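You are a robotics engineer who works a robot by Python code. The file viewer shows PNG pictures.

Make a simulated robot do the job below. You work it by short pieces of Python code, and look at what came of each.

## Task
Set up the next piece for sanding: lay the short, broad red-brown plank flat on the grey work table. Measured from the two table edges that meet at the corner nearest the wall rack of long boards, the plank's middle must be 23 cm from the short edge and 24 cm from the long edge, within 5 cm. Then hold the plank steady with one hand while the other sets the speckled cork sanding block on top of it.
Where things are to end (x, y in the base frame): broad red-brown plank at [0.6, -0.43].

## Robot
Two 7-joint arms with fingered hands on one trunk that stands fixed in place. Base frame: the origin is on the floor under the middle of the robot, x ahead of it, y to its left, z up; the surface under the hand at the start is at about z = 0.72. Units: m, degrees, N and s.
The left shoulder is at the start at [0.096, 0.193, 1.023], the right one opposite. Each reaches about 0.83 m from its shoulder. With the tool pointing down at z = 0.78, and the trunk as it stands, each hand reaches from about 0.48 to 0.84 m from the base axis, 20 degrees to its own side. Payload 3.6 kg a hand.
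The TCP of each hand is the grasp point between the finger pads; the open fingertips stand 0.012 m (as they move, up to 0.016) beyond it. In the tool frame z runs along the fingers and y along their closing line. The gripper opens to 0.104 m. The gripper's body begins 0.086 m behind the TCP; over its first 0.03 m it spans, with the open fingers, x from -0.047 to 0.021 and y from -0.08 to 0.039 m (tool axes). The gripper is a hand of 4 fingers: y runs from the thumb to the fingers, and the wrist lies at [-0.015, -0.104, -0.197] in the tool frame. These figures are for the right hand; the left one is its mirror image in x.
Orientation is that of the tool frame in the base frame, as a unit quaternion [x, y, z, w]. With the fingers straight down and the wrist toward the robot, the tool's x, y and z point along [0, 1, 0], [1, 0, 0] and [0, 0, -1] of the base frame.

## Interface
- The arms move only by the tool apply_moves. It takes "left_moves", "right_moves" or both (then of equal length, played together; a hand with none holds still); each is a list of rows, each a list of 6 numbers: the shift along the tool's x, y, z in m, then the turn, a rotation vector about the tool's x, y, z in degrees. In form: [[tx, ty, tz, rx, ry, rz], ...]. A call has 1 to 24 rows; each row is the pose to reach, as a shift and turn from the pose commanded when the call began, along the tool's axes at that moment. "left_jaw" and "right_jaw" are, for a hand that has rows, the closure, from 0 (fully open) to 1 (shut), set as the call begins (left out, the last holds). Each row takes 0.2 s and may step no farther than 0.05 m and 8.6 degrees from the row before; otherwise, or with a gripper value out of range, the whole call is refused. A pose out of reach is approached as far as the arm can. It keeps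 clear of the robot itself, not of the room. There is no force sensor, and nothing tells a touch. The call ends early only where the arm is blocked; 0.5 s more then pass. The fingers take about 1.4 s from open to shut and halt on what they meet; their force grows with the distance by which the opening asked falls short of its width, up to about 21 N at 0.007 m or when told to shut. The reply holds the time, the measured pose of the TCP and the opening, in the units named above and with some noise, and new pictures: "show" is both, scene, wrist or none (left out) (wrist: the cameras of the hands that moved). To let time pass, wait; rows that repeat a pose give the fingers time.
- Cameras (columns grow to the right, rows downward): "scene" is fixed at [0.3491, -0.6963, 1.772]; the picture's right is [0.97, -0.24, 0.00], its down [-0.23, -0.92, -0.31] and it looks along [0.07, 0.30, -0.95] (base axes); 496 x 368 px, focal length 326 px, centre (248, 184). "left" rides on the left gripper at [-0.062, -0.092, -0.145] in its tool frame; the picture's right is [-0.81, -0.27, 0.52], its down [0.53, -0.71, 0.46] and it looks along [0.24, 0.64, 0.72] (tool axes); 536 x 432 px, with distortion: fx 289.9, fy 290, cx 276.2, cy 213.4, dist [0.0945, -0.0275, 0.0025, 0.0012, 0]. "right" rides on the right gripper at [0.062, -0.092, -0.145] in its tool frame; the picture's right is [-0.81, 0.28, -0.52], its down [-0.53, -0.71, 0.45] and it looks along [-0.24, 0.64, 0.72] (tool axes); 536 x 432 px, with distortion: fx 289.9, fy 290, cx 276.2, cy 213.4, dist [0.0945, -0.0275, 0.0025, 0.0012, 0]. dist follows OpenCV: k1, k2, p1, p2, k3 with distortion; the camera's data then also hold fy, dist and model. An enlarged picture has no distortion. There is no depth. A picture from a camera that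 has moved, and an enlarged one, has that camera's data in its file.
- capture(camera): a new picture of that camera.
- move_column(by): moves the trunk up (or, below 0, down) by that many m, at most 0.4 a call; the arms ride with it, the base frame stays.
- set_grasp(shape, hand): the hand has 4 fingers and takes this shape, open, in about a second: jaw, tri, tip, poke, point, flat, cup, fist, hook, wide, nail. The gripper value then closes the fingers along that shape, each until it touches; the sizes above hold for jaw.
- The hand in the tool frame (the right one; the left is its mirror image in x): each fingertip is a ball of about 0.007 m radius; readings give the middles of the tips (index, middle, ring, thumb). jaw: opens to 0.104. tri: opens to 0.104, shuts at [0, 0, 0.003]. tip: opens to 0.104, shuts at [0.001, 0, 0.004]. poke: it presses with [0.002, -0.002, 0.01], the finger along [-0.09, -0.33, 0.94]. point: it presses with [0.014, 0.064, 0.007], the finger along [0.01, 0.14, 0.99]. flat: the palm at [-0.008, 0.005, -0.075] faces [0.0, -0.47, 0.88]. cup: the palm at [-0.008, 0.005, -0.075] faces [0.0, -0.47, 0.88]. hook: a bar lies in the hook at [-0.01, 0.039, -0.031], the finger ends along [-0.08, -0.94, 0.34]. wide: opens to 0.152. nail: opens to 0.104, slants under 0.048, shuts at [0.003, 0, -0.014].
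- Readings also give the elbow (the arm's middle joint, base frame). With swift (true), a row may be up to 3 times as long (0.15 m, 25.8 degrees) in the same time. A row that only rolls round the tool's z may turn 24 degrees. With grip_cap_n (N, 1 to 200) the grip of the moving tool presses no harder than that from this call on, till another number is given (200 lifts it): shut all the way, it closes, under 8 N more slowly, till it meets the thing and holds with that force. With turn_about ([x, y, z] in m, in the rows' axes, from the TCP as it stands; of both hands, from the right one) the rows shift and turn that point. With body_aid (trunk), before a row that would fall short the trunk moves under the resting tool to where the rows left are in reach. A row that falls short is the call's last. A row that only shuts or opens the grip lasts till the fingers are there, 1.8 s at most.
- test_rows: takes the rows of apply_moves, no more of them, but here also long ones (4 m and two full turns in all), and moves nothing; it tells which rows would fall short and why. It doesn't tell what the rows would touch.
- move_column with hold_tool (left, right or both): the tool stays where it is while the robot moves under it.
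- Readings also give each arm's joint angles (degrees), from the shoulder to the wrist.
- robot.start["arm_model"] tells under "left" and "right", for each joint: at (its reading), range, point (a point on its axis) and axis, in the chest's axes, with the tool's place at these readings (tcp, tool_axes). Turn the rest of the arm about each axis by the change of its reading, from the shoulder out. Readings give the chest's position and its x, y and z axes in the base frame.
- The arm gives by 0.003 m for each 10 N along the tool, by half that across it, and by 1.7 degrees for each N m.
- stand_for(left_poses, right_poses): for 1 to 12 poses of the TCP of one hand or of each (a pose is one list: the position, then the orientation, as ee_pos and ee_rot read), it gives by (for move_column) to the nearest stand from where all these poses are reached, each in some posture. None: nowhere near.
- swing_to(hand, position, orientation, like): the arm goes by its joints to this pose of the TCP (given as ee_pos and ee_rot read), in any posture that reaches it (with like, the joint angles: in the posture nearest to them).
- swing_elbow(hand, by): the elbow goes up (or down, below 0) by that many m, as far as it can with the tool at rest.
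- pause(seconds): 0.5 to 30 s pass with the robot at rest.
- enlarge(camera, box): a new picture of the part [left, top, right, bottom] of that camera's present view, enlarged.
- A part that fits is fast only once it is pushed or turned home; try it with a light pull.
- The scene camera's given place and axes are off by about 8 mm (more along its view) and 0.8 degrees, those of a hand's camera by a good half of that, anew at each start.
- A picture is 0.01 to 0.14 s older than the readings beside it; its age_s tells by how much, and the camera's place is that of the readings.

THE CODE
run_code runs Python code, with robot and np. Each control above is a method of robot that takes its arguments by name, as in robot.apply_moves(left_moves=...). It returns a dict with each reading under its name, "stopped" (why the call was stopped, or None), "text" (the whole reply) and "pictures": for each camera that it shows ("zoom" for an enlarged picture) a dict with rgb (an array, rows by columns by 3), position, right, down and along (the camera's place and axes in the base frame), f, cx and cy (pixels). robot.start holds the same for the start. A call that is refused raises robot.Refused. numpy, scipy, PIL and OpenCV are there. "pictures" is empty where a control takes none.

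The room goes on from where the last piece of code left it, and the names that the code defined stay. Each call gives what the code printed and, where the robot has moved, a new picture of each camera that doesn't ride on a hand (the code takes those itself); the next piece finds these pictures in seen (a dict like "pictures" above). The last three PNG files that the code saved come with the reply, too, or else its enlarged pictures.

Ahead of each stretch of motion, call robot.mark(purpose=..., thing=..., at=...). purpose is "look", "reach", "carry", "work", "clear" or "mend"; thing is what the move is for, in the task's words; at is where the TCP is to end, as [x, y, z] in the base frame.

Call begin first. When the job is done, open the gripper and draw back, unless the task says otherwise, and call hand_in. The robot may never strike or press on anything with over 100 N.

Request:
begin()

```text
The code runs in /workdir/runs/start0.
time_s: 0.0
left_ee_pos: [0.508, -0.0147, 0.9954]
left_ee_rot: [0.707, 0.707, 0.001, 0.0]
left_width: 0.1036
left_shape: jaw
left_fingertips: [[-0.0058, 0.058, 0.0033], [0.0109, 0.0582, 0.0042], [0.0288, 0.0603, 0.0004], [0.0002, -0.059, 0.0023]]
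left_joint angles: [130.0, 16.1, -60.7, 108.1, 62.1, -115.2, 77.1]
left_elbow: [0.399, 0.2554, 1.0564]
right_ee_pos: [0.3204, -0.4657, 0.9759]
right_ee_rot: [0.707, 0.707, 0.001, 0.001]
right_width: 0.1036
right_shape: jaw
right_fingertips: [[0.0062, 0.0582, 0.0031], [-0.0104, 0.0591, 0.0045], [-0.0279, 0.0585, -0.0003], [0.0001, -0.0586, 0.0022]]
right_joint angles: [0.1, 66.5, 88.5, 121.3, 91.5, -104.8, 8.0]
right_elbow: [0.039, -0.4898, 0.9452]
trunk travel left (down, up): [-0.25, 0.286]
chest position: [0.08, -0.001, 1.0346]
chest axes: [[0.8012, 0.0002, -0.5984], [-0.0002, 1.0, 0.0], [0.5984, 0.0001, 0.8012]]
at 0 s; pictures: scene
```

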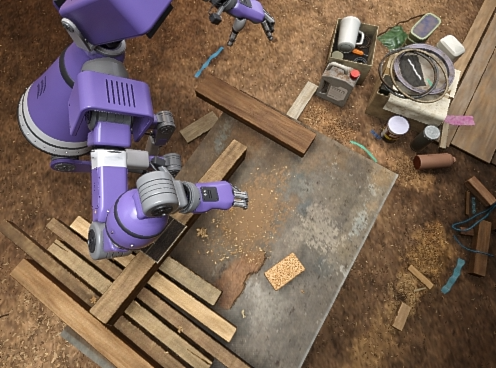

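```python
import json
from PIL import Image
print(robot.start.keys())
print(robot.start['text'])
print(robot.start['arm_model'])
p=robot.start['pictures']['scene']
print({k:v for k,v in p.items() if k!='rgb'})
Image.fromarray(p['rgb']).resize((1488,1104),Image.LANCZOS).save('s0.png')
L=robot.capture(camera='left'); R=robot.capture(camera='right')
Image.fromarray(L['pictures']['left']['rgb']).resize((1072,864),Image.LANCZOS).save('l0.png')
Image.fromarray(R['pictures']['right']['rgb']).resize((1072,864),Image.LANCZOS).save('r0.png')
print({k:v for k,v in L['pictures']['left'].items() if k!='rgb'})
print({k:v for k,v in R['pictures']['right'].items() if k!='rgb'})
```

```text
dict_keys(['stopped', 'text', 'time_s', 'left_ee_pos', 'left_ee_rot', 'left_width', 'left_shape', 'left_fingertips', 'left_joint angles', 'left_elbow', 'right_ee_pos', 'right_ee_rot', 'right_width', 'right_shape', 'right_fingertips', 'right_joint angles', 'right_elbow', 'trunk travel left (down, up)', 'chest position', 'chest axes', 'pictures', 'arm_model'])
time_s: 0.0
left_ee_pos: [0.508, -0.0147, 0.9954]
left_ee_rot: [0.707, 0.707, 0.001, 0.0]
left_width: 0.1036
left_shape: jaw
left_fingertips: [[-0.0058, 0.058, 0.0033], [0.0109, 0.0582, 0.0042], [0.0288, 0.0603, 0.0004], [0.0002, -0.059, 0.0023]]
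left_joint angles: [130.0, 16.1, -60.7, 108.1, 62.1, -115.2, 77.1]
left_elbow: [0.399, 0.2554, 1.0564]
right_ee_pos: [0.3204, -0.4657, 0.9759]
right_ee_rot: [0.707, 0.707, 0.001, 0.001]
right_width: 0.1036
right_shape: jaw
right_fingertips: [[0.0062, 0.0582, 0.0031], [-0.0104, 0.0591, 0.0045], [-0.0279, 0.0585, -0.0003], [0.0001, -0.0586, 0.0022]]
right_joint angles: [0.1, 66.5, 88.5, 121.3, 91.5, -104.8, 8.0]
right_elbow: [0.039, -0.4898, 0.9452]
trunk travel left (down, up): [-0.25, 0.286]
chest position: [0.08, -0.001, 1.0346]
chest axes: [[0.8012, 0.0002, -0.5984], [-0.0002, 1.0, 0.0], [0.5984, 0.0001, 0.8012]]
{'left': {'at': [129.99, 16.06, -60.69, 108.05, 62.13, -115.17, 77.14], 'range': [[-66.0, 170.0], [-23.0, 147.0], [-147.0, 147.0], [2.0, 144.0], [-164.0, 164.0], [-115.0, 115.0], [-172.0, 172.0]], 'point': [[0.02, 0.1246, 0.0], [0.02, 0.1926, 0.0], [0.0889, 0.2185, 0.0578], [0.2459, 0.2545, 0.2081], [0.2328, 0.1733, 0.2589], [0.1639, 0.0004, 0.3201], [0.2167, 0.0005, 0.3047]], 'axis': [[0.0, -1.0, 0.0], [-0.6426, 0.0, 0.7662], [-0.7363, -0.2767, -0.6176], [0.6642, -0.4704, -0.5811], [0.3515, 0.8825, -0.3126], [-0.2728, -0.2229, -0.9359], [-0.96, -0.0004, 0.2799]], 'slides': [False, False, False, False, False, False, False], 'tcp': [0.3656, -0.0145, 0.2245], 'tool_axes': [[-0.0004, 1.0, -0.0002], [0.8013, 0.0005, 0.5982], [0.5982, 0.0001, -0.8013]]}, 'right': {'at': [0.05, 66.5, 88.54, 121.27, 91.49, -104.83, 7.97], 'range': [[-66.0, 170.0], [-23.0, 147.0], [-147.0, 147.0], [2.0, 144.0], [-164.0, 164.0], [-115.0, 115.0], [-172.0, 172.0]], 'point': [[0.02, -0.1246, 0.0], [0.02, -0.1926, 0.0], [0.02, -0.2784, -0.0373], [0.0208, -0.4904, -0.0977], [0.0232, -0.5068, -0.0025], [0.0273, -0.4803, 0.1915], [0.0801, -0.4803, 0.1762]], 'axis': [[0.0, -1.0, 0.0], [-1.0, 0.0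, -0.0009], [0.0004, -0.917, -0.3988], [-0.9997, -0.0102, 0.0225], [0.021, 0.1352, 0.9906], [0.0391, -0.9902, 0.1344], [0.9604, 0.0001, -0.2788]], 'slides': [False, False, False, False, False, False, False], 'tcp': [0.2291, -0.4653, 0.0962], 'tool_axes': [[-0.0005, 1.0, -0.0012], [0.8006, 0.0011, 0.5992], [0.5992, -0.0007, -0.8006]]}}
{'position': array([ 0.3491, -0.6963,  1.772 ]), 'right': array([ 0.9715, -0.2369,  0.    ]), 'down': array([-0.225 , -0.9227, -0.3129]), 'along': array([ 0.0741,  0.304 , -0.9498]), 'f': 326.5, 'cx': 248.0, 'cy': 184.0, 'age_s': 0.065}
{'position': array([ 0.4167, -0.0754,  1.1394]), 'right': array([-0.2747, -0.8098, -0.5184]), 'down': array([-0.7131,  0.5332, -0.4551]), 'along': array([ 0.645 ,  0.2446, -0.724 ]), 'f': 289.9, 'cx': 276.2, 'cy': 213.4, 'fy': 290.0, 'dist': array([ 0.0945, -0.0275,  0.0025,  0.0012,  0.    ]), 'model': 'radial', 'age_s': 0.089}
{'position': array([ 0.2303, -0.4038,  1.12  ]), 'right': array([ 0.2746, -0.8099,  0.5185]), 'down': array([-0.7114, -0.5338, -0.4571]), 'along': array([ 0.6469, -0.2433, -0.7227]), 'f': 289.9, 'cx': 276.2, 'cy': 213.4, 'fy': 290.0, 'dist': array([ 0.0945, -0.0275,  0.0025,  0.0012,  0.    ]), 'model': 'radial', 'age_s': 0.079}
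at 0 s; pictures: s0.png, l0.png, r0.png
```

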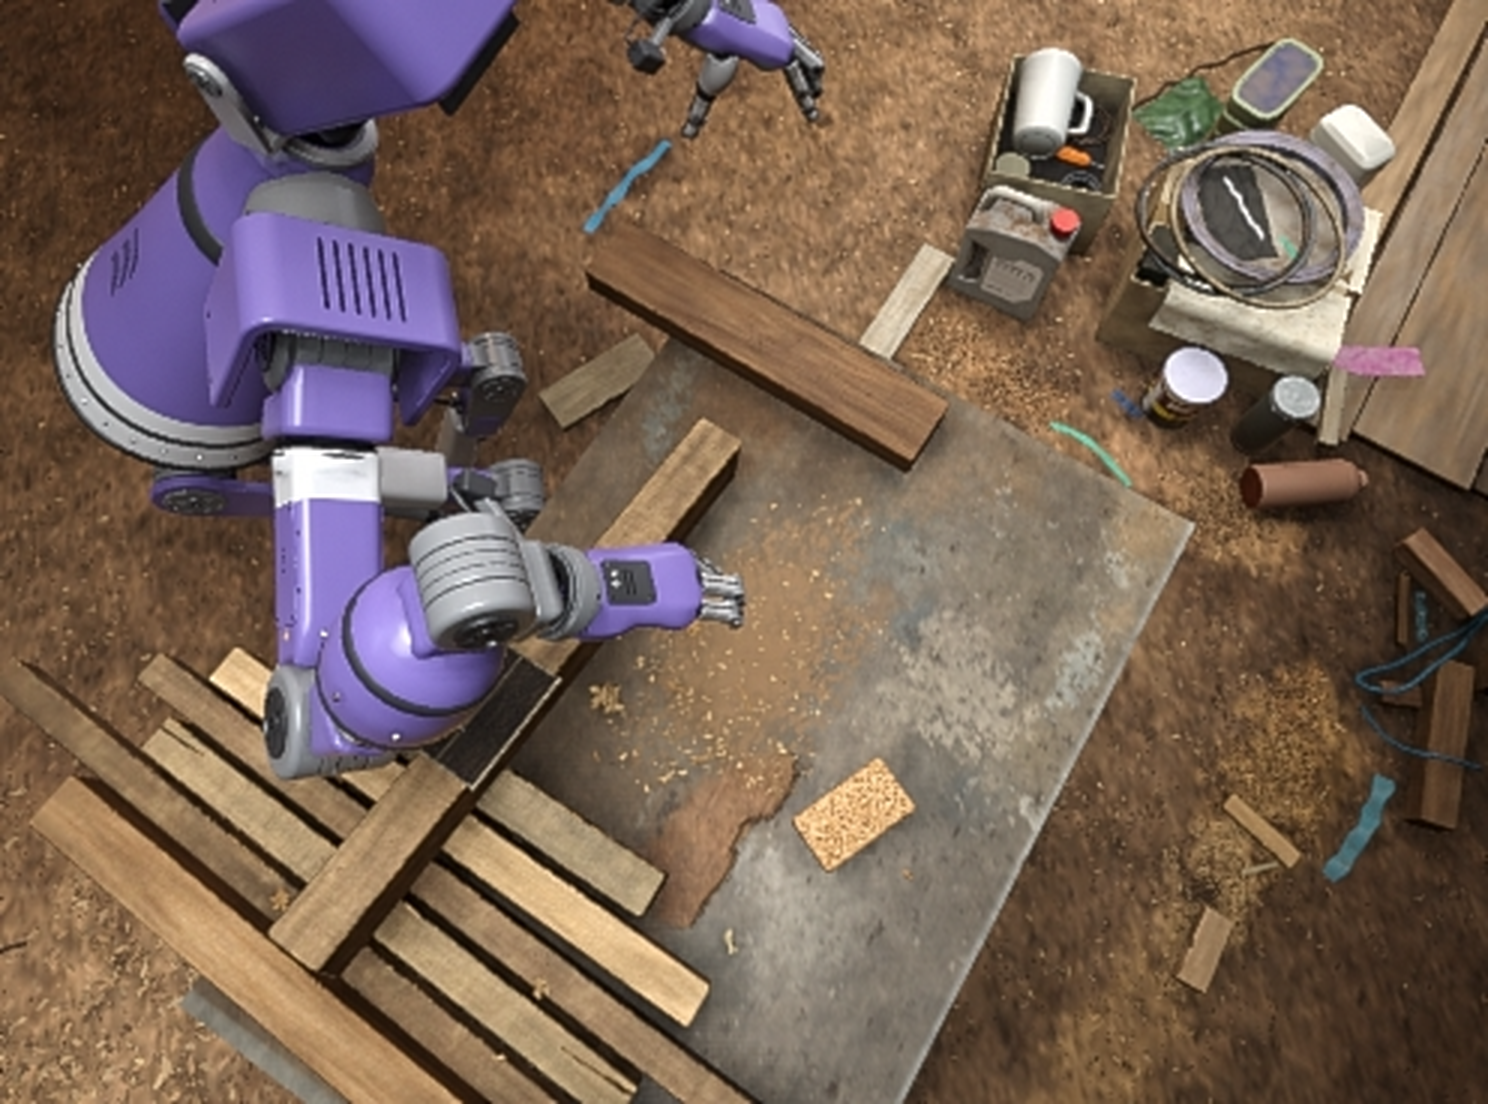

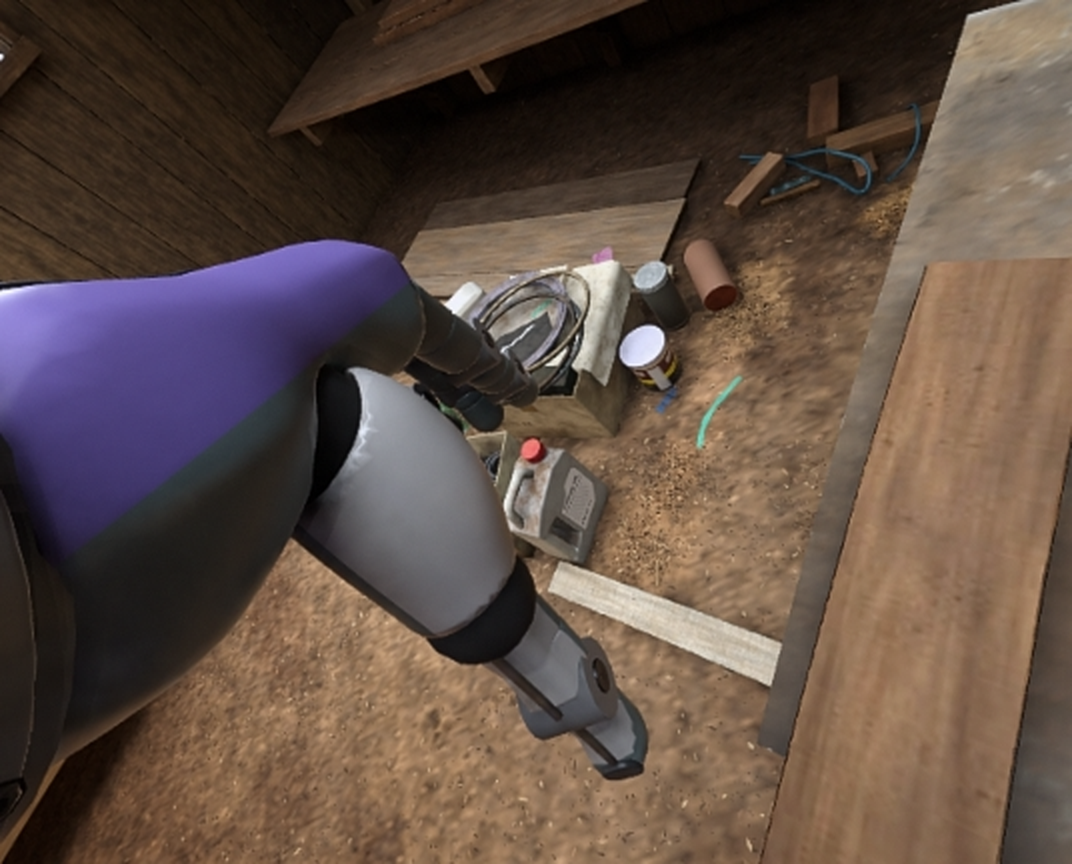

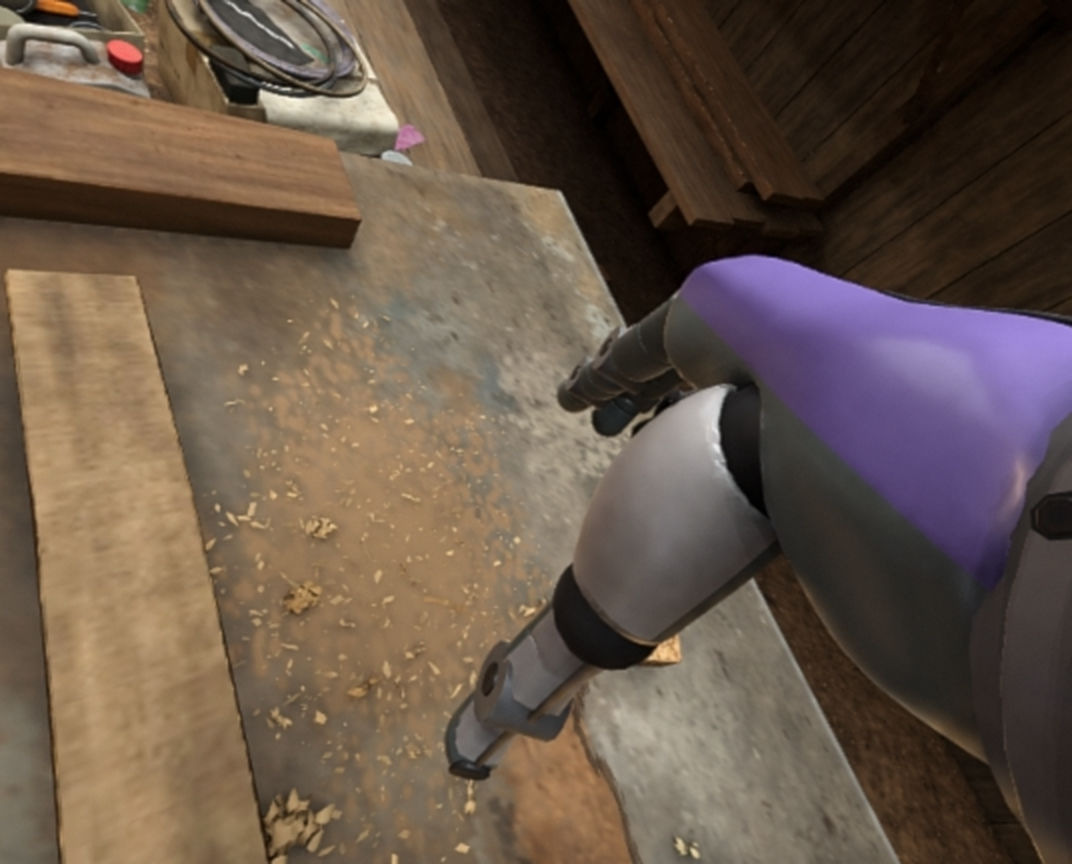

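```python
z1=robot.enlarge(camera='scene',box=[180,60,340,180])['pictures']['zoom']
z2=robot.enlarge(camera='scene',box=[240,235,330,303])['pictures']['zoom']
z3=robot.enlarge(camera='scene',box=[200,110,420,275])['pictures']['zoom']
for n,z in (('z1',z1),('z2',z2),('z3',z3)):
    print(z['rgb'].shape,{k:v for k,v in z.items() if k!='rgb'})
    Image.fromarray(z['rgb']).save(n+'.png')
```

```text
(368, 496, 3) {'position': array([ 0.3491, -0.6963,  1.772 ]), 'right': array([ 0.9715, -0.2369,  0.    ]), 'down': array([-0.225 , -0.9227, -0.3129]), 'along': array([ 0.0741,  0.304 , -0.9498]), 'f': 1001.3, 'cx': 211.2, 'cy': 380.3, 'age_s': 0.065}
(368, 496, 3) {'position': array([ 0.3491, -0.6963,  1.772 ]), 'right': array([ 0.9715, -0.2369,  0.    ]), 'down': array([-0.225 , -0.9227, -0.3129]), 'along': array([ 0.0741,  0.304 , -0.9498]), 'f': 1767.0, 'cx': 47.8, 'cy': -276.0, 'age_s': 0.065}
(368, 496, 3) {'position': array([ 0.3491, -0.6963,  1.772 ]), 'right': array([ 0.9715, -0.2369,  0.    ]), 'down': array([-0.225 , -0.9227, -0.3129]), 'along': array([ 0.0741,  0.304 , -0.9498]), 'f': 728.2, 'cx': 109.7, 'cy': 165.0, 'age_s': 0.065}
at 0 s; pictures: z1.png, z2.png, z3.png
```

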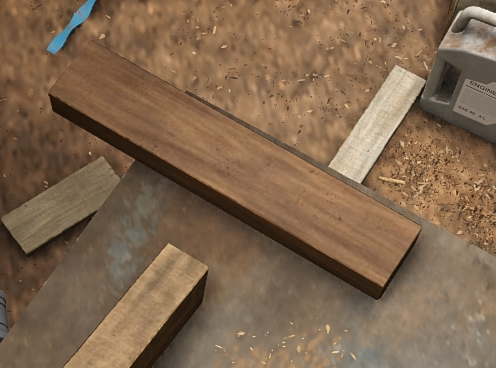

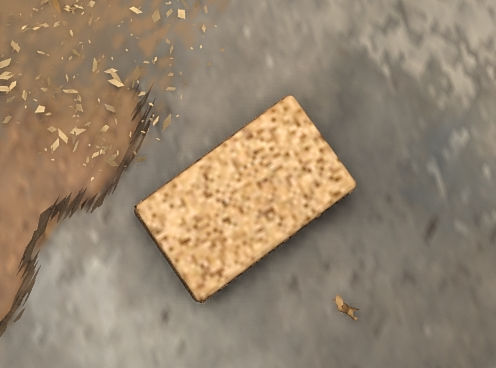

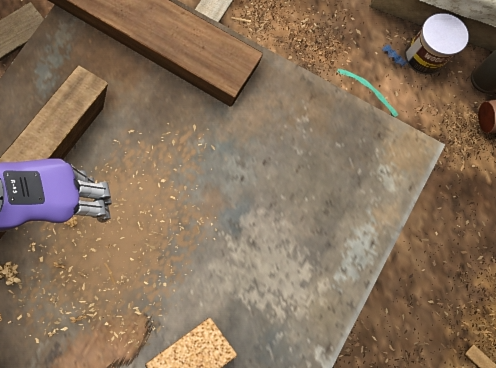

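```python
import cv2
from scipy.spatial.transform import Rotation as Rot, Slerp
def ray(p,u,v):
    if 'dist' in p and p.get('dist') is not None:
        K=np.array([[p['f'],0,p['cx']],[0,p.get('fy',p['f']),p['cy']],[0,0,1]])
        x,y=cv2.undistortPoints(np.array([[[u,v]]],float),K,np.array(p['dist']))[0,0]
    else:
        x,y=(u-p['cx'])/p['f'],(v-p['cy'])/p['f']
    d=np.array(p['along'])+x*np.array(p['right'])+y*np.array(p['down'])
    return np.array(p['position']),d/np.linalg.norm(d)
def onz(p,u,v,z):
    o,d=ray(p,u,v); return o+d*(z-o[2])/d[2]
def tri(*rs):
    A=np.zeros((3,3));b=np.zeros(3)
    for o,d in rs:
        M=np.eye(3)-np.outer(d,d);A+=M;b+=M@o
    x=np.linalg.solve(A,b)
    return x,[round(float(np.linalg.norm(np.cross(x-o,d))),4) for o,d in rs]
def proj(p,X):
    X=np.array(X)-p['position'];x=X@p['right']/(X@p['along']);y=X@p['down']/(X@p['along'])
    if 'dist' in p and p.get('dist') is not None:
        k1,k2,p1,p2,k3=p['dist'];r2=x*x+y*y;s=1+k1*r2+k2*r2*r2
        x,y=x*s+2*p1*x*y+p2*(r2+2*x*x),y*s+p1*(r2+2*y*y)+2*p2*x*y
    return np.array([p['cx']+p['f']*x,p['cy']+p.get('fy',p['f'])*y])
def save(p,n,s=2):
    im=Image.fromarray(p['rgb']);im.resize((im.width*s,im.height*s),Image.BICUBIC).save(n)
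np.set_printoptions(precision=4,suppress=True)
r1=robot.enlarge(camera='right',box=[100,40,300,200])['pictures']['zoom']
l1=robot.enlarge(camera='left',box=[400,0,536,160])['pictures']['zoom']
save(r1,'r1.png');save(l1,'l1.png');save(z1,'z1.png',3)
print(r1['rgb'].shape,l1['rgb'].shape)
```

```text
(434, 536, 3) (434, 536, 3)
at 0 s; pictures: r1.png, l1.png, z1.png
```

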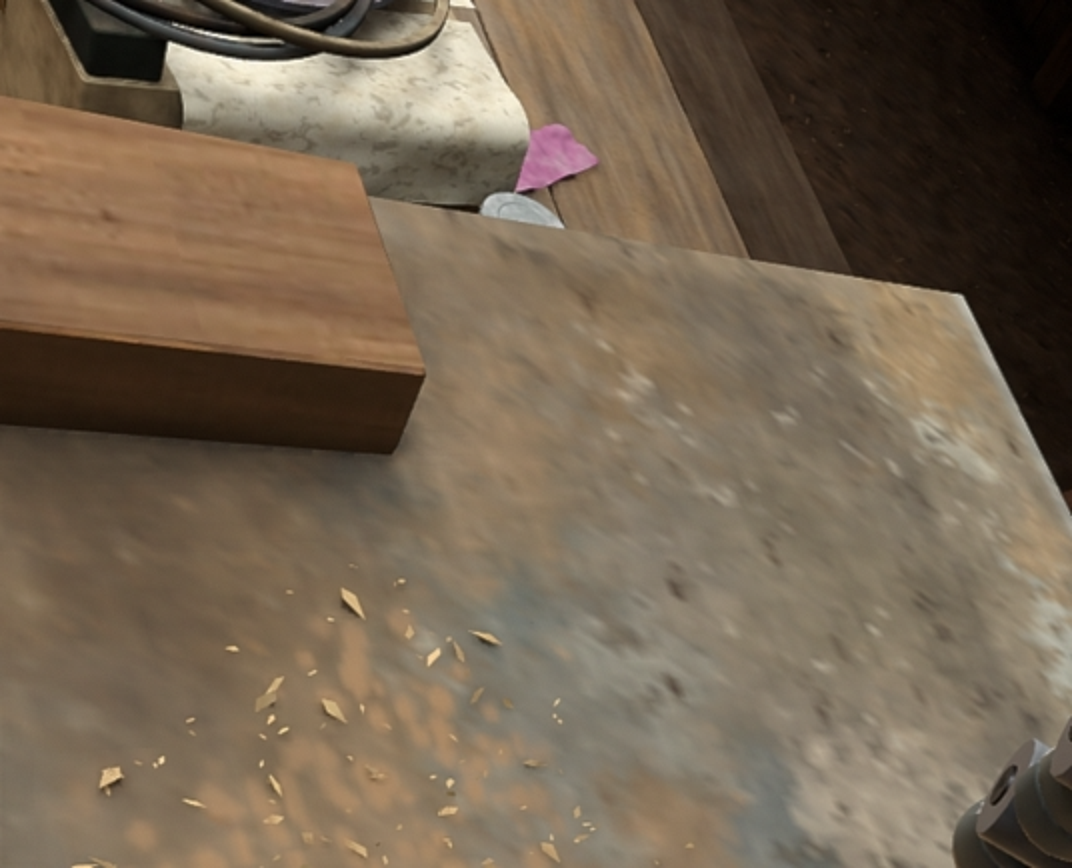

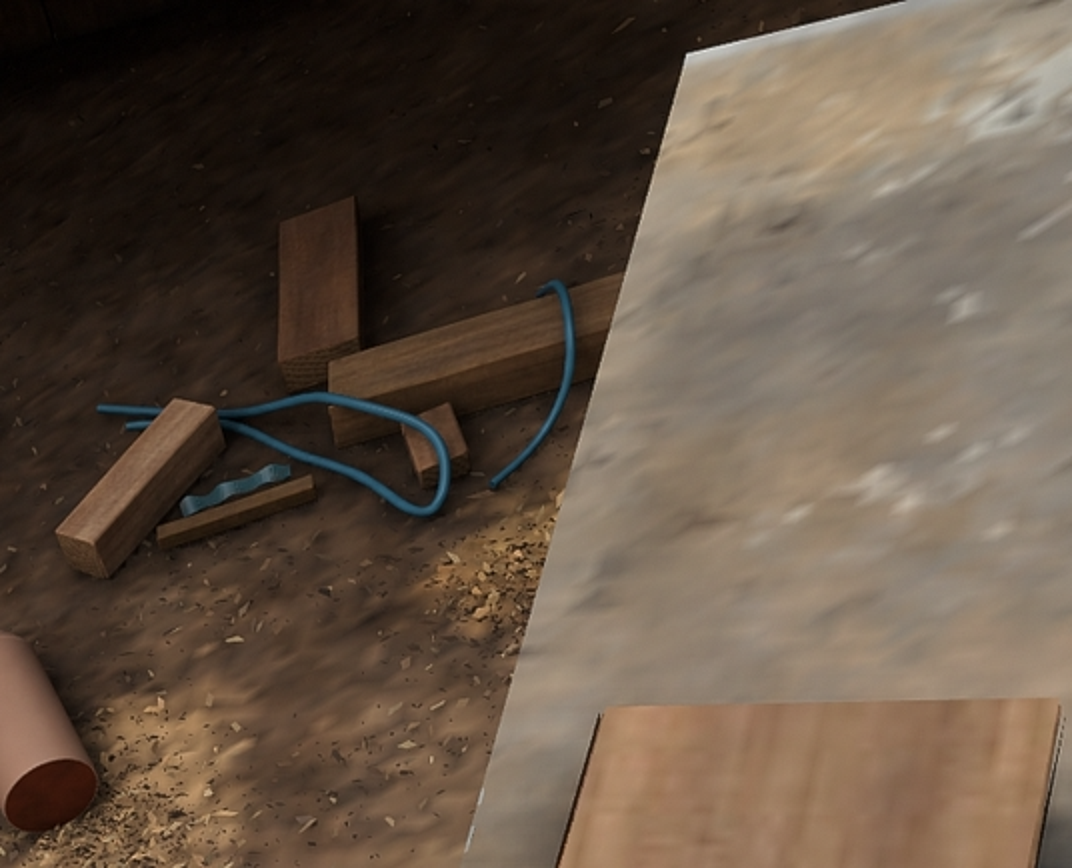

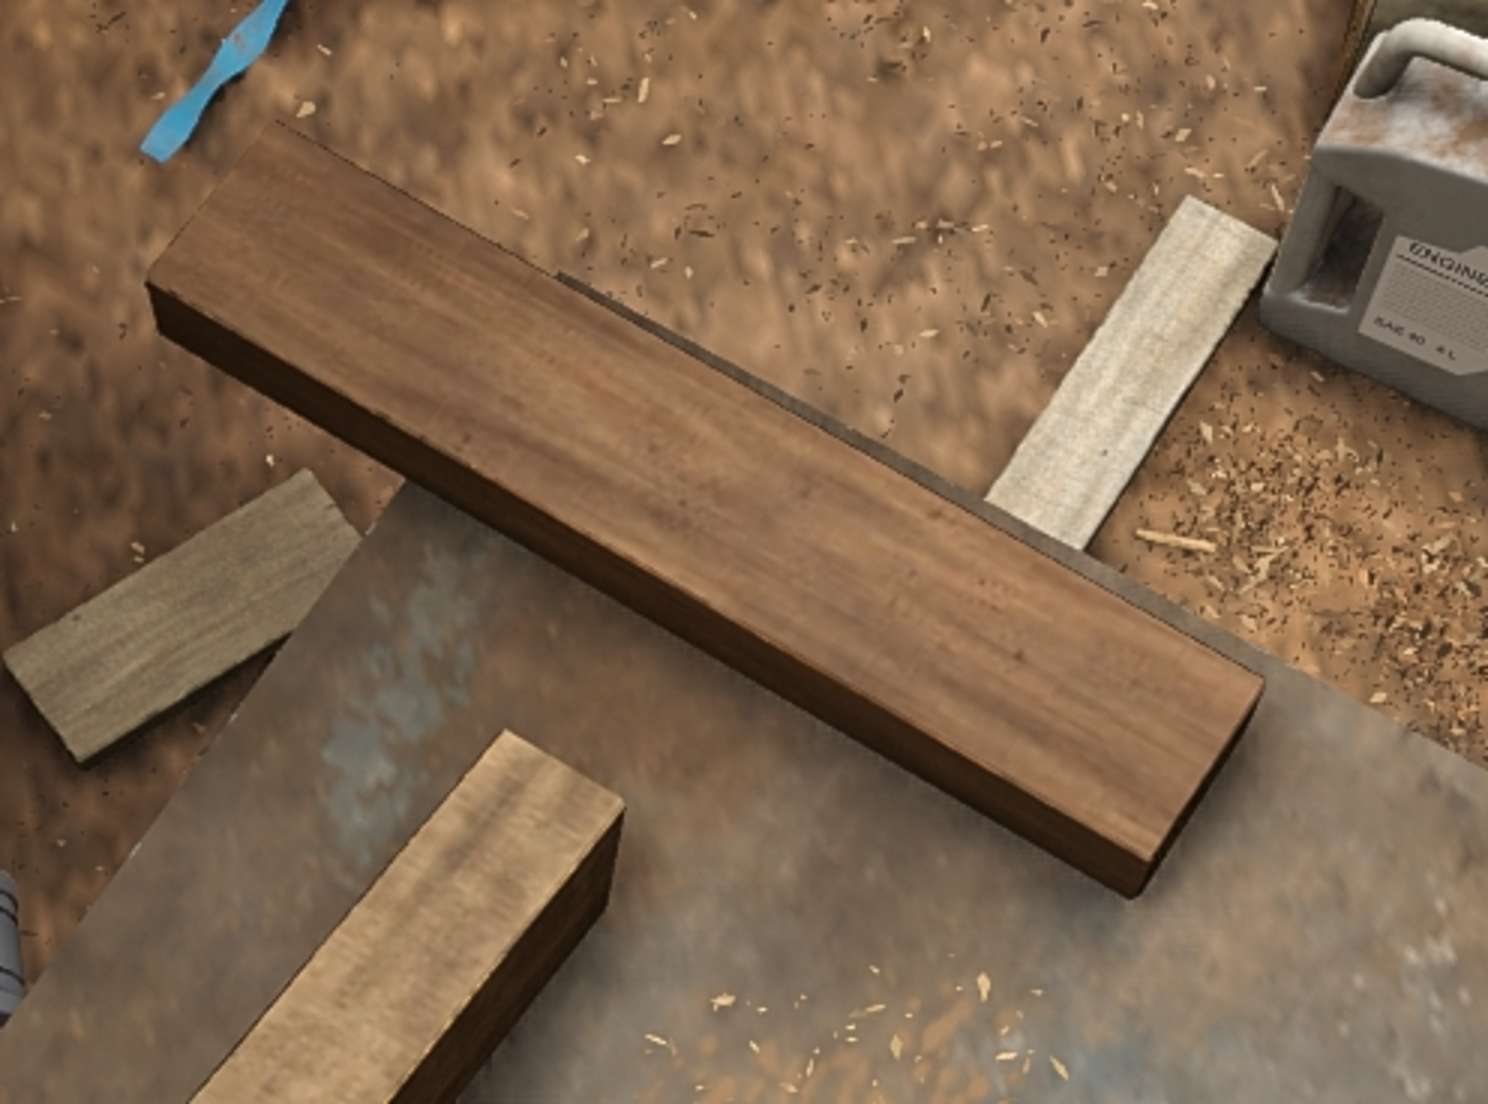

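```python
S=robot.start['pictures']['scene']
def px(u,v,s): return ((u+.5)/s-.5,(v+.5)/s-.5)
A=tri(ray(z1,*px(1265,680,3)),ray(r1,*px(357,164,2)),ray(l1,*px(602,708,2)))
B=tri(ray(z1,*px(1152,862,3)),ray(r1,*px(424,374,2)),ray(l1,*px(1062,700,2)))
Bb=tri(ray(z1,*px(1135,900,3)),ray(r1,*px(392,454,2)))
C=tri(ray(z3,444,144),ray(r1,*px(963,294,2)),ray(l1,*px(686,53,2)))
print('far-left top',A,'\nfar right top',B,'\nbottom',Bb,'\ntable corner',C)
Lp=L['pictures']['left'];Rp=R['pictures']['right']
print('near corner',tri(ray(z1,*px(560,272,3)),ray(Lp,*px(758,743,2))))
print('beam',tri(ray(z1,*px(507,730,3)),ray(Rp,*px(7,270,2))),tri(ray(z1,*px(625,802,3)),ray(Rp,*px(135,277,2))))
for zt in (0.76,0.77):
  print(zt,[onz(z1,*px(u,v,3),zt) for u,v in [(277,120),(147,280),(1152,862),(1265,680)]])
print('table',[onz(S,*px(u,v,3),0.72) for u,v in [(1194,523),(905,1100),(668,340),(540,515)]])
for zt in (0.745,0.76):
  print(zt,[onz(z2,u,v,zt) for u,v in [(291,95),(357,186),(201,303),(135,208)]])
```

```text
far-left top (array([ 0.7001, -0.2442,  0.7533]), [0.0049, 0.0057, 0.0028]) 
far right top (array([ 0.6369, -0.3049,  0.7517]), [0.0053, 0.006, 0.0033]) 
bottom (array([ 0.6428, -0.3013,  0.707 ]), [0.0044, 0.0044]) 
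table corner (array([ 0.942 , -0.4407,  0.7131]), [0.0057, 0.0076, 0.0027])
near corner (array([0.4881, 0.0194, 0.7056]), [0.0038, 0.0038])
beam (array([ 0.4185, -0.2093,  0.7771]), [0.0033, 0.0033]) (array([ 0.454 , -0.2476,  0.7776]), [0.0034, 0.0034])
0.76 [array([0.3911, 0.079 , 0.76  ]), array([0.3267, 0.0182, 0.76  ]), array([ 0.6375, -0.3125,  0.76  ]), array([ 0.6999, -0.2517,  0.76  ])]
0.77 [array([0.3907, 0.0713, 0.77  ]), array([0.3269, 0.0111, 0.77  ]), array([ 0.6347, -0.3163,  0.77  ]), array([ 0.6965, -0.2561,  0.77  ])]
table [array([ 0.938, -0.446,  0.72 ]), array([ 0.4493, -0.9302,  0.72  ]), array([ 0.4048, -0.072 ,  0.72  ]), array([ 0.2139, -0.2594,  0.72  ])]
0.745 [array([ 0.5115, -0.6178,  0.745 ]), array([ 0.5335, -0.6751,  0.745 ]), array([ 0.4317, -0.7147,  0.745 ]), array([ 0.409 , -0.6571,  0.745 ])]
0.76 [array([ 0.5091, -0.6189,  0.76  ]), array([ 0.5308, -0.6754,  0.76  ]), array([ 0.4305, -0.7145,  0.76  ]), array([ 0.4081, -0.6576,  0.76  ])]
at 0 s; pictures: none, as the robot has not moved
```

```python
def Rdown(yaw,tilt=0,pitch=0):
    # yaw of closing line; tilt about tool y; pitch about tool x
    R0=Rot.from_matrix(np.array([[0,1,0],[1,0,0],[0,0,-1]],float).T)
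    return Rot.from_euler('z',yaw,degrees=True)*R0*Rot.from_euler('y',tilt,degrees=True)*Rot.from_euler('x',pitch,degrees=True)
def pose(p,R): return [float(x) for x in p]+[float(x) for x in R.as_quat()]
st=robot.start
cmd={h:(np.array(st[h+'_ee_pos']),Rdown(0)) for h in('left','right')}
def rows(h,P):
    p0,R0=cmd[h]
    return [[float(x) for x in np.r_[R0.inv().apply(np.array(p)-p0),(R0.inv()*R).as_rotvec(degrees=True)]] for p,R in P]
print('beam edge',[onz(S,*px(u,v,3),0.777) for u,v in [(740,440),(560,678),(322,972),(270,935),(700,420)]])
print('boards',[onz(S,*px(u,v,3),0.745) for u,v in [(665,878),(642,912),(710,987),(690,1022)]])
P=[([0.514,-0.111,0.84],Rdown(43.5)),([0.514,-0.111,0.735],Rdown(43.5)),([0.514,-0.111,0.82],Rdown(43.5)),([0.6,-0.43,0.82],Rdown(15)),([0.6,-0.43,0.735],Rdown(15)),([0.6,-0.43,0.82],Rdown(15)),([0.47,-0.666,0.82],Rdown(-69)),([0.47,-0.666,0.73],Rdown(-69)),([0.47,-0.666,0.82],Rdown(-69)),([0.61,-0.46,0.78],Rdown(15))]
print(robot.test_rows(right_moves=rows('right',P))['text'])
for t in (0,-15,-30,-45):
    R=Rdown(15,t);print(t,R.apply([0,0,1]))
    print(robot.test_rows(left_moves=rows('left',[([0.555,-0.22,0.85],R),([0.556,-0.266,0.737],R)]))['text'])
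    print(robot.stand_for(left_poses=[pose([0.556,-0.266,0.737],R)])['text'])
```

```text
beam edge [array([ 0.4527, -0.248 ,  0.777 ]), array([ 0.2103, -0.4641,  0.777 ]), array([-0.0565, -0.6856,  0.777 ]), array([-0.1009, -0.6415,  0.777 ]), array([ 0.4149, -0.2136,  0.777 ])]
boards [array([ 0.2712, -0.6795,  0.745 ]), array([ 0.2425, -0.7052,  0.745 ]), array([ 0.2922, -0.7872,  0.745 ]), array([ 0.2667, -0.8126,  0.745 ])]
every row is in reach
right fingertips at the last pose, as now bent (base frame): [[0.665, -0.439, 0.776], [0.671, -0.455, 0.775], [0.675, -0.471, 0.779], [0.554, -0.475, 0.777]]
0 [ 0.  0. -1.]
left hand would fall short: row 1, 2 (row 1: the arm would meet the robot's body; short by 0.007 m and 0.0 degrees; no clear posture reaches the last pose from here; it does with the tool turned by [-14.0, -4.0, 0.0] degrees about the base axes; with body_aid the robot looks for a place from which the rows are in reach)
left fingertips at the last pose, as now bent (base frame): [[0.613, -0.256, 0.734], [0.609, -0.24, 0.733], [0.606, -0.223, 0.737], [0.498, -0.281, 0.735]]
by: None
-15 [ 0.067  -0.25   -0.9659]
every row is in reach
left fingertips at the last pose, as now bent (base frame): [[0.613, -0.257, 0.736], [0.61, -0.241, 0.73], [0.606, -0.224, 0.73], [0.499, -0.282, 0.735]]
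by: -0.1
-30 [ 0.1294 -0.483  -0.866 ]
every row is in reach
left fingertips at the last pose, as now bent (base frame): [[0.613, -0.257, 0.738], [0.61, -0.243, 0.728], [0.607, -0.227, 0.723], [0.499, -0.282, 0.735]]
by: -0.1
-45 [ 0.183  -0.683  -0.7071]
every row is in reach
left fingertips at the last pose, as now bent (base frame): [[0.613, -0.257, 0.739], [0.611, -0.246, 0.727], [0.608, -0.231, 0.717], [0.499, -0.282, 0.736]]
by: -0.1
at 0 s; pictures: scene
```

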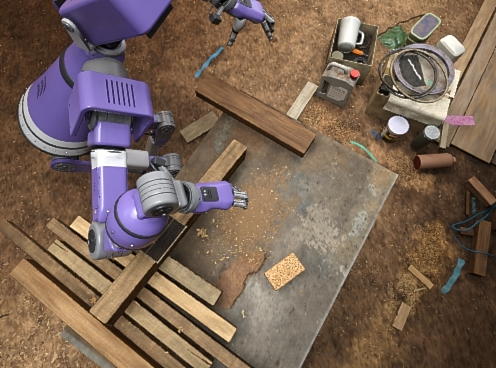

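```python
from scipy.interpolate import PchipInterpolator
def path(h,W,n=None,step=0.035,ang=6.5):
    W=[cmd[h]]+[(np.array(p,float),R) for p,R in W]
    Pp=np.array([w[0] for w in W]);Rs=Rot.concatenate([w[1] for w in W])
    d=[max(np.linalg.norm(Pp[i+1]-Pp[i])/step,np.degrees((Rs[i].inv()*Rs[i+1]).magnitude())/ang,1e-3) for i in range(len(W)-1)]
    s=np.r_[0,np.cumsum(d)]
    if n is None: n=int(np.ceil(s[-1]*1.15))+1
    t=np.arange(1,n+1)/n
    t=0.55*t+0.45*(3*t*t-2*t**3)
    q=np.clip(t*s[-1],0,s[-1])
    return list(zip(PchipInterpolator(s,Pp)(q),Slerp(s,Rs)(q)))
last={}
def go(left=None,right=None,test=False,**kw):
    global last
    a={}
    if left: a['left_moves']=rows('left',left)
    if right: a['right_moves']=rows('right',right)
    if test:
        print(len(left or right),robot.test_rows(**a)['text']);return
    r=robot.apply_moves(**a,**kw);last=r
    for h,P in(('left',left),('right',right)):
        if P:
            cmd[h]=(np.array(P[-1][0]),P[-1][1])
            e=np.array(r[h+'_ee_pos'])-cmd[h][0];ea=(Rot.from_quat(r[h+'_ee_rot'])*cmd[h][1].inv()).as_rotvec(degrees=True)
            print(h,'pos',r[h+'_ee_pos'],'err',e,'ang',ea,'w',r[h+'_width'],'j',r[h+'_joint angles'],'elbow',r[h+'_elbow'])
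    print('stopped',r['stopped'],'t',r['time_s'])
    return r
PR=path('right',[([0.513,-0.112,0.85],Rdown(43.5))])
PL=path('left',[([0.55,0.12,0.97],Rdown(15,-20))],n=len(PR))
go(PL,PR,test=True)
```

```text
15 every row is in reach
left fingertips at the last pose, as now bent (base frame): [[0.607, 0.129, 0.969], [0.604, 0.144, 0.963], [0.6, 0.161, 0.961], [0.492, 0.104, 0.968]]
right fingertips at the last pose, as now bent (base frame): [[0.551, -0.067, 0.846], [0.564, -0.079, 0.845], [0.575, -0.091, 0.849], [0.471, -0.152, 0.847]]
at 0 s; pictures: scene
```

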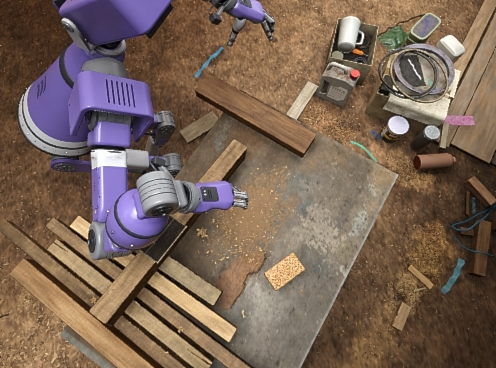

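```python
robot.mark(purpose='reach',thing='broad red-brown plank',at=[0.513,-0.112,0.737])
r=go(PL,PR,show='both')
R2=robot.capture(camera='right')['pictures']['right'];L2=robot.capture(camera='left')['pictures']['left']
save(R2,'r2.png');save(L2,'l2.png');print(r['text'])
```

```text
left pos [0.5478, 0.1195, 0.9711] err [-0.0022 -0.0005  0.0011] ang [ 0.2097 -0.0597 -0.0465] w 0.1036 j [124.5, 48.7, -60.9, 119.0, 66.3, -92.5, 85.4] elbow [0.3232, 0.4083, 1.0266]
right pos [0.5129, -0.1109, 0.8473] err [-0.0001  0.0011 -0.0027] ang [0.     0.     0.0878] w 0.1037 j [-24.8, 127.2, 60.5, 119.7, 86.0, -42.0, 26.0] elbow [0.2892, -0.4243, 1.1079]
stopped None t 3.5
time_s: 3.5
left_ee_pos: [0.5478, 0.1195, 0.9711]
left_ee_rot: [0.6, 0.781, -0.104, 0.137]
left_width: 0.1036
left_shape: jaw
left_fingertips: [[-0.0058, 0.058, 0.0033], [0.0109, 0.0582, 0.0042], [0.0288, 0.0603, 0.0004], [0.0002, -0.059, 0.0023]]
left_joint angles: [124.5, 48.7, -60.9, 119.0, 66.3, -92.5, 85.4]
left_elbow: [0.3232, 0.4083, 1.0266]
right_ee_pos: [0.5129, -0.1109, 0.8473]
right_ee_rot: [0.394, 0.919, 0.0, 0.0]
right_width: 0.1037
right_shape: jaw
right_fingertips: [[0.0062, 0.0582, 0.0031], [-0.0104, 0.0591, 0.0045], [-0.0279, 0.0585, -0.0003], [0.0001, -0.0586, 0.0022]]
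right_joint angles: [-24.8, 127.2, 60.5, 119.7, 86.0, -42.0, 26.0]
right_elbow: [0.2892, -0.4243, 1.1079]
left joints allow a turn about the tool's z of: [220.0, -130.0]
right joints allow a turn about the tool's z of: [80.0, -90.0]
trunk travel left (down, up): [-0.25, 0.286]
chest position: [0.0802, 0.0005, 1.0327]
chest axes: [[0.8002, 0.0, -0.5997], [0.0, 1.0, 0.0], [0.5997, 0.0, 0.8002]]
at 4 s; pictures: scene, r2.png, l2.png
```

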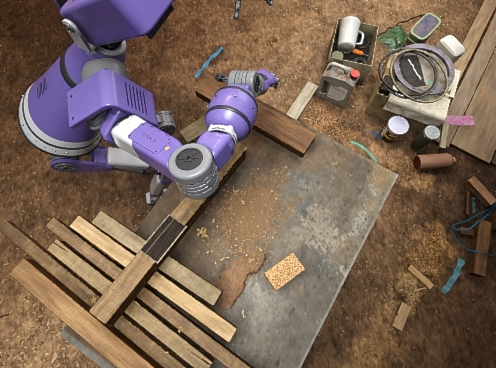

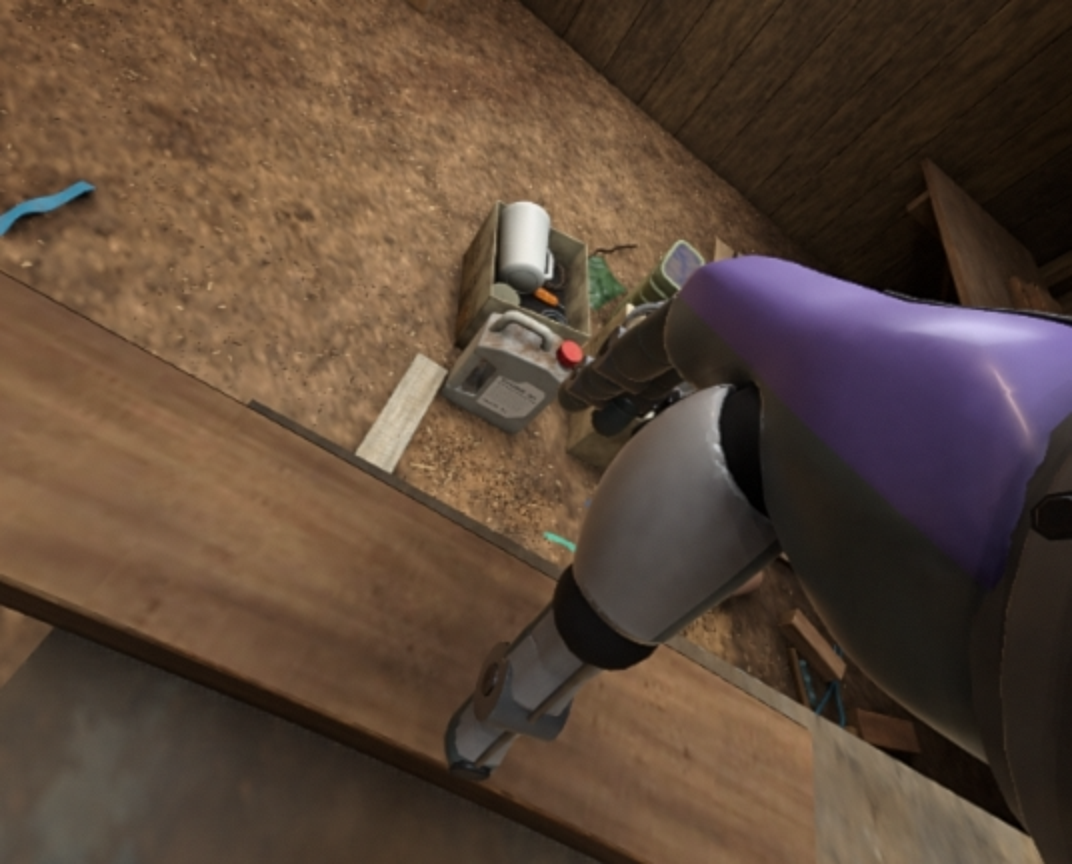

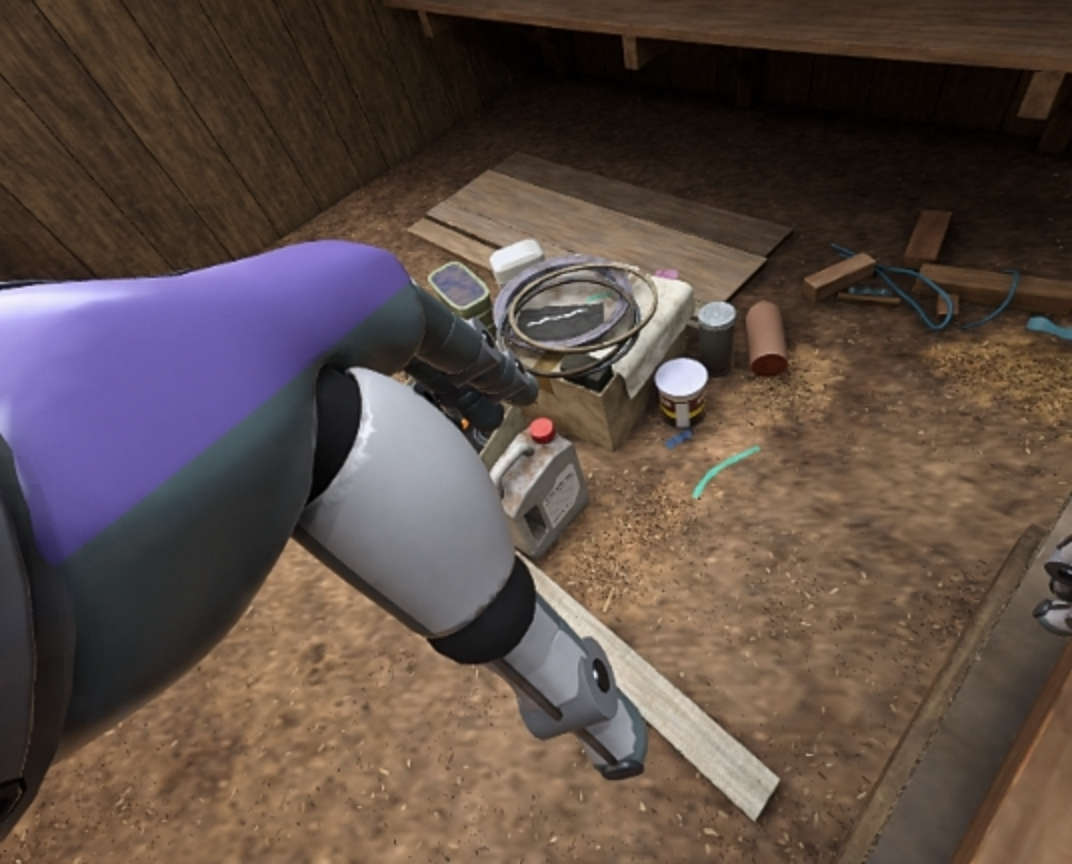

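```python
for z in (0.75,0.755,0.76):
    n=np.array([np.cos(np.radians(43.5)),np.sin(np.radians(43.5)),0]);a=np.array([n[1],-n[0],0]);c=np.array([0.513,-0.112,0])
    f=lambda u,v:np.round([(onz(R2,*px(u,v,2),z)-c)@a,(onz(R2,*px(u,v,2),z)-c)@n],4)
    print(z,'far',f(0,270),f(247,405),f(550,578),f(812,729),'near',f(0,577),f(300,705),f(640,862))
from scipy.optimize import least_squares
obs={
'A':[('s',z1,px(1265,680,3)),('r',r1,px(357,164,2)),('l',l1,px(602,708,2)),('r',R2,px(812,729,2))],
'B':[('s',z1,px(1152,862,3)),('r',r1,px(424,374,2)),('l',l1,px(1062,700,2))],
'Bb':[('s',z1,px(1135,900,3)),('r',r1,px(392,454,2))],
'C':[('s',z3,(444,144)),('r',r1,px(963,294,2)),('l',l1,px(686,53,2))],
'D':[('s',z1,px(560,272,3)),('l',Lp,px(758,743,2)),('r',R2,px(252,399,2))],
'b1':[('s',z1,px(507,730,3)),('r',Rp,px(7,270,2))],
'b2':[('s',z1,px(625,802,3)),('r',Rp,px(135,277,2))],
'cap':[('s',S,px(1065,221,3)),('r',Rp,px(124,53,2)),('l',Lp,px(533,448,2)),('r',R2,px(571,352,2)),('l',L2,px(542,428,2))],
'f1':[('s',z1,px(1189,195,3)),('r',R2,px(418,354,2))],
'f2':[('s',z1,px(1277,242,3)),('r',R2,px(447,371,2)),('l',Lp,px(560,561,2))],
'lid':[('s',S,px(1195,376,3)),('l',Lp,px(643,347,2)),('l',L2,px(681,378,2))],
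'gr':[('s',S,px(1053,426,3)),('l',Lp,px(700,446,2)),('l',L2,px(696,497,2)),('r',R2,px(545,536,2))],
}
def corr(p,x):
    M=np.array([p['right'],p['down'],p['along']]).T
    q=dict(p);q['position']=p['position']+M@x[:3];M2=M@Rot.from_rotvec(x[3:]).as_matrix()
    q['right'],q['down'],q['along']=M2.T;return q
def BA(obs,extra=None):
    names=list(obs);X0=[tri(*[ray(p,*uv) for _,p,uv in obs[k]])[0] for k in names]
    sig={'s':[.006,.006,.01]+[np.radians(.6)]*3,'r':[.003]*3+[np.radians(.35)]*3,'l':[.003]*3+[np.radians(.35)]*3}
    def res(x):
        cs={'s':x[:6],'r':x[6:12],'l':x[12:18]};X=x[18:].reshape(-1,3);o=[cs[k]/sig[k] for k in 'srl']
        for k,Xk in zip(names,X):
            for c,p,uv in obs[k]: o.append((proj(corr(p,cs[c]),Xk)-uv)/0.8)
        D=dict(zip(names,X))
        o.append([(D['A'][2]-D['B'][2])/.001,(D['C'][2]-D['D'][2])/.001,(D['Bb'][2]-D['D'][2])/.002])
        return np.concatenate(o)
    s=least_squares(res,np.r_[np.zeros(18),np.ravel(X0)],loss='soft_l1',x_scale=0.01)
    return {'s':s.x[:6],'r':s.x[6:12],'l':s.x[12:18]},dict(zip(names,s.x[18:].reshape(-1,3))),s
cs,X,s=BA(obs);print(cs,s.cost,np.abs(s.fun).max())
for k in X:print(k,X[k])
zt=X['A'][2]
Q=np.array([onz(corr(z1,cs['s']),*px(u,v,3),zt) for u,v in [(277,120),(147,280),(1152,862),(1265,680)]]);print(Q,Q.mean(0))
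print('in hand axes',[((q-c)@a,(q-c)@n) for q in Q])
f=lambda u,v:np.round([(onz(corr(R2,cs['r']),*px(u,v,2),zt)-c)@a,(onz(corr(R2,cs['r']),*px(u,v,2),zt)-c)@n],4)
print('far',f(0,270),f(247,405),f(550,578),f(812,729),'near',f(0,577),f(300,705),f(640,862))
```

```text
0.75 far [-0.2039  0.0417] [-0.1106  0.0424] [0.0476 0.0427] [0.2258 0.0461] near [-0.1287 -0.0482] [-0.0301 -0.0482] [ 0.1241 -0.0466]
0.755 far [-0.201  0.039] [-0.1096  0.0397] [0.0453 0.04  ] [0.2199 0.0433] near [-0.1273 -0.0491] [-0.0308 -0.0491] [ 0.1203 -0.0475]
0.76 far [-0.1981  0.0363] [-0.1086  0.037 ] [0.0431 0.0373] [0.214  0.0405] near [-0.1259 -0.05  ] [-0.0314 -0.0499] [ 0.1165 -0.0484]
{'s': array([-0.0039, -0.0023, -0.0007, -0.0014, -0.0008, -0.012 ]), 'r': array([ 0.0016,  0.0011,  0.0009, -0.0038,  0.0037, -0.0005]), 'l': array([-0.0005, -0.0003, -0.0004, -0.002 ,  0.002 , -0.0067])} 6.085028407037511 1.4475139529552905
A [ 0.6966 -0.2448  0.756 ]
B [ 0.6332 -0.3055  0.7556]
Bb [ 0.6345 -0.3047  0.7165]
C [ 0.9381 -0.4393  0.7168]
D [0.4816 0.0149 0.7167]
b1 [ 0.412  -0.2172  0.7891]
b2 [ 0.4471 -0.2539  0.7888]
cap [1.179  0.2808 0.2583]
f1 [1.01   0.4538 0.0068]
f2 [1.0564 0.4011 0.0124]
lid [ 1.3825 -0.0136  0.1176]
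gr [ 1.1438 -0.003  -0.0092]
[[ 0.3816  0.0832  0.756 ]
 [ 0.3177  0.0214  0.756 ]
 [ 0.6339 -0.3063  0.756 ]
 [ 0.6959 -0.2445  0.756 ]] [ 0.5073 -0.1116  0.756 ]
in hand axes [(np.float64(-0.23202968047815664), np.float64(0.039026679647710644)), (np.float64(-0.23120535407184487), np.float64(-0.04987935132350367)), (np.float64(0.22422040784265207), np.float64(-0.04605934419277541)), (np.float64(0.22202537593472174), np.float64(0.04150808083767546))]
far [-0.1963  0.0383] [-0.1058  0.039 ] [0.0483 0.039 ] [0.2229 0.0421] near [-0.1237 -0.0492] [-0.0277 -0.0494] [ 0.123  -0.0483]
at 4 s; pictures: none, as the robot has not moved
```

```python
def sync(h,r=None):
    r=r or last
    cmd[h]=(np.array(r[h+'_ee_pos']),cmd[h][1])
sync('right')
Rg=Rdown(43.9)
PR=path('right',[([0.505,-0.110,0.79],Rg),([0.505,-0.110,0.738],Rg)],step=0.025)
print(len(PR))
r=go(None,PR)
R3=robot.capture(camera='right')['pictures']['right'];save(R3,'r3.png');print(r['chest position'])
```

```text
7
right pos [0.5039, -0.1115, 0.7403] err [-0.0011 -0.0015  0.0023] ang [0.1504 0.0606 0.049 ] w 0.104 j [-39.4, 128.7, 55.9, 119.3, 61.7, -33.2, 39.0] elbow [0.3093, -0.4219, 1.0565]
stopped None t 5.3
[0.0794, -0.0002, 1.0345]
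at 5 s; pictures: scene, r3.png
```

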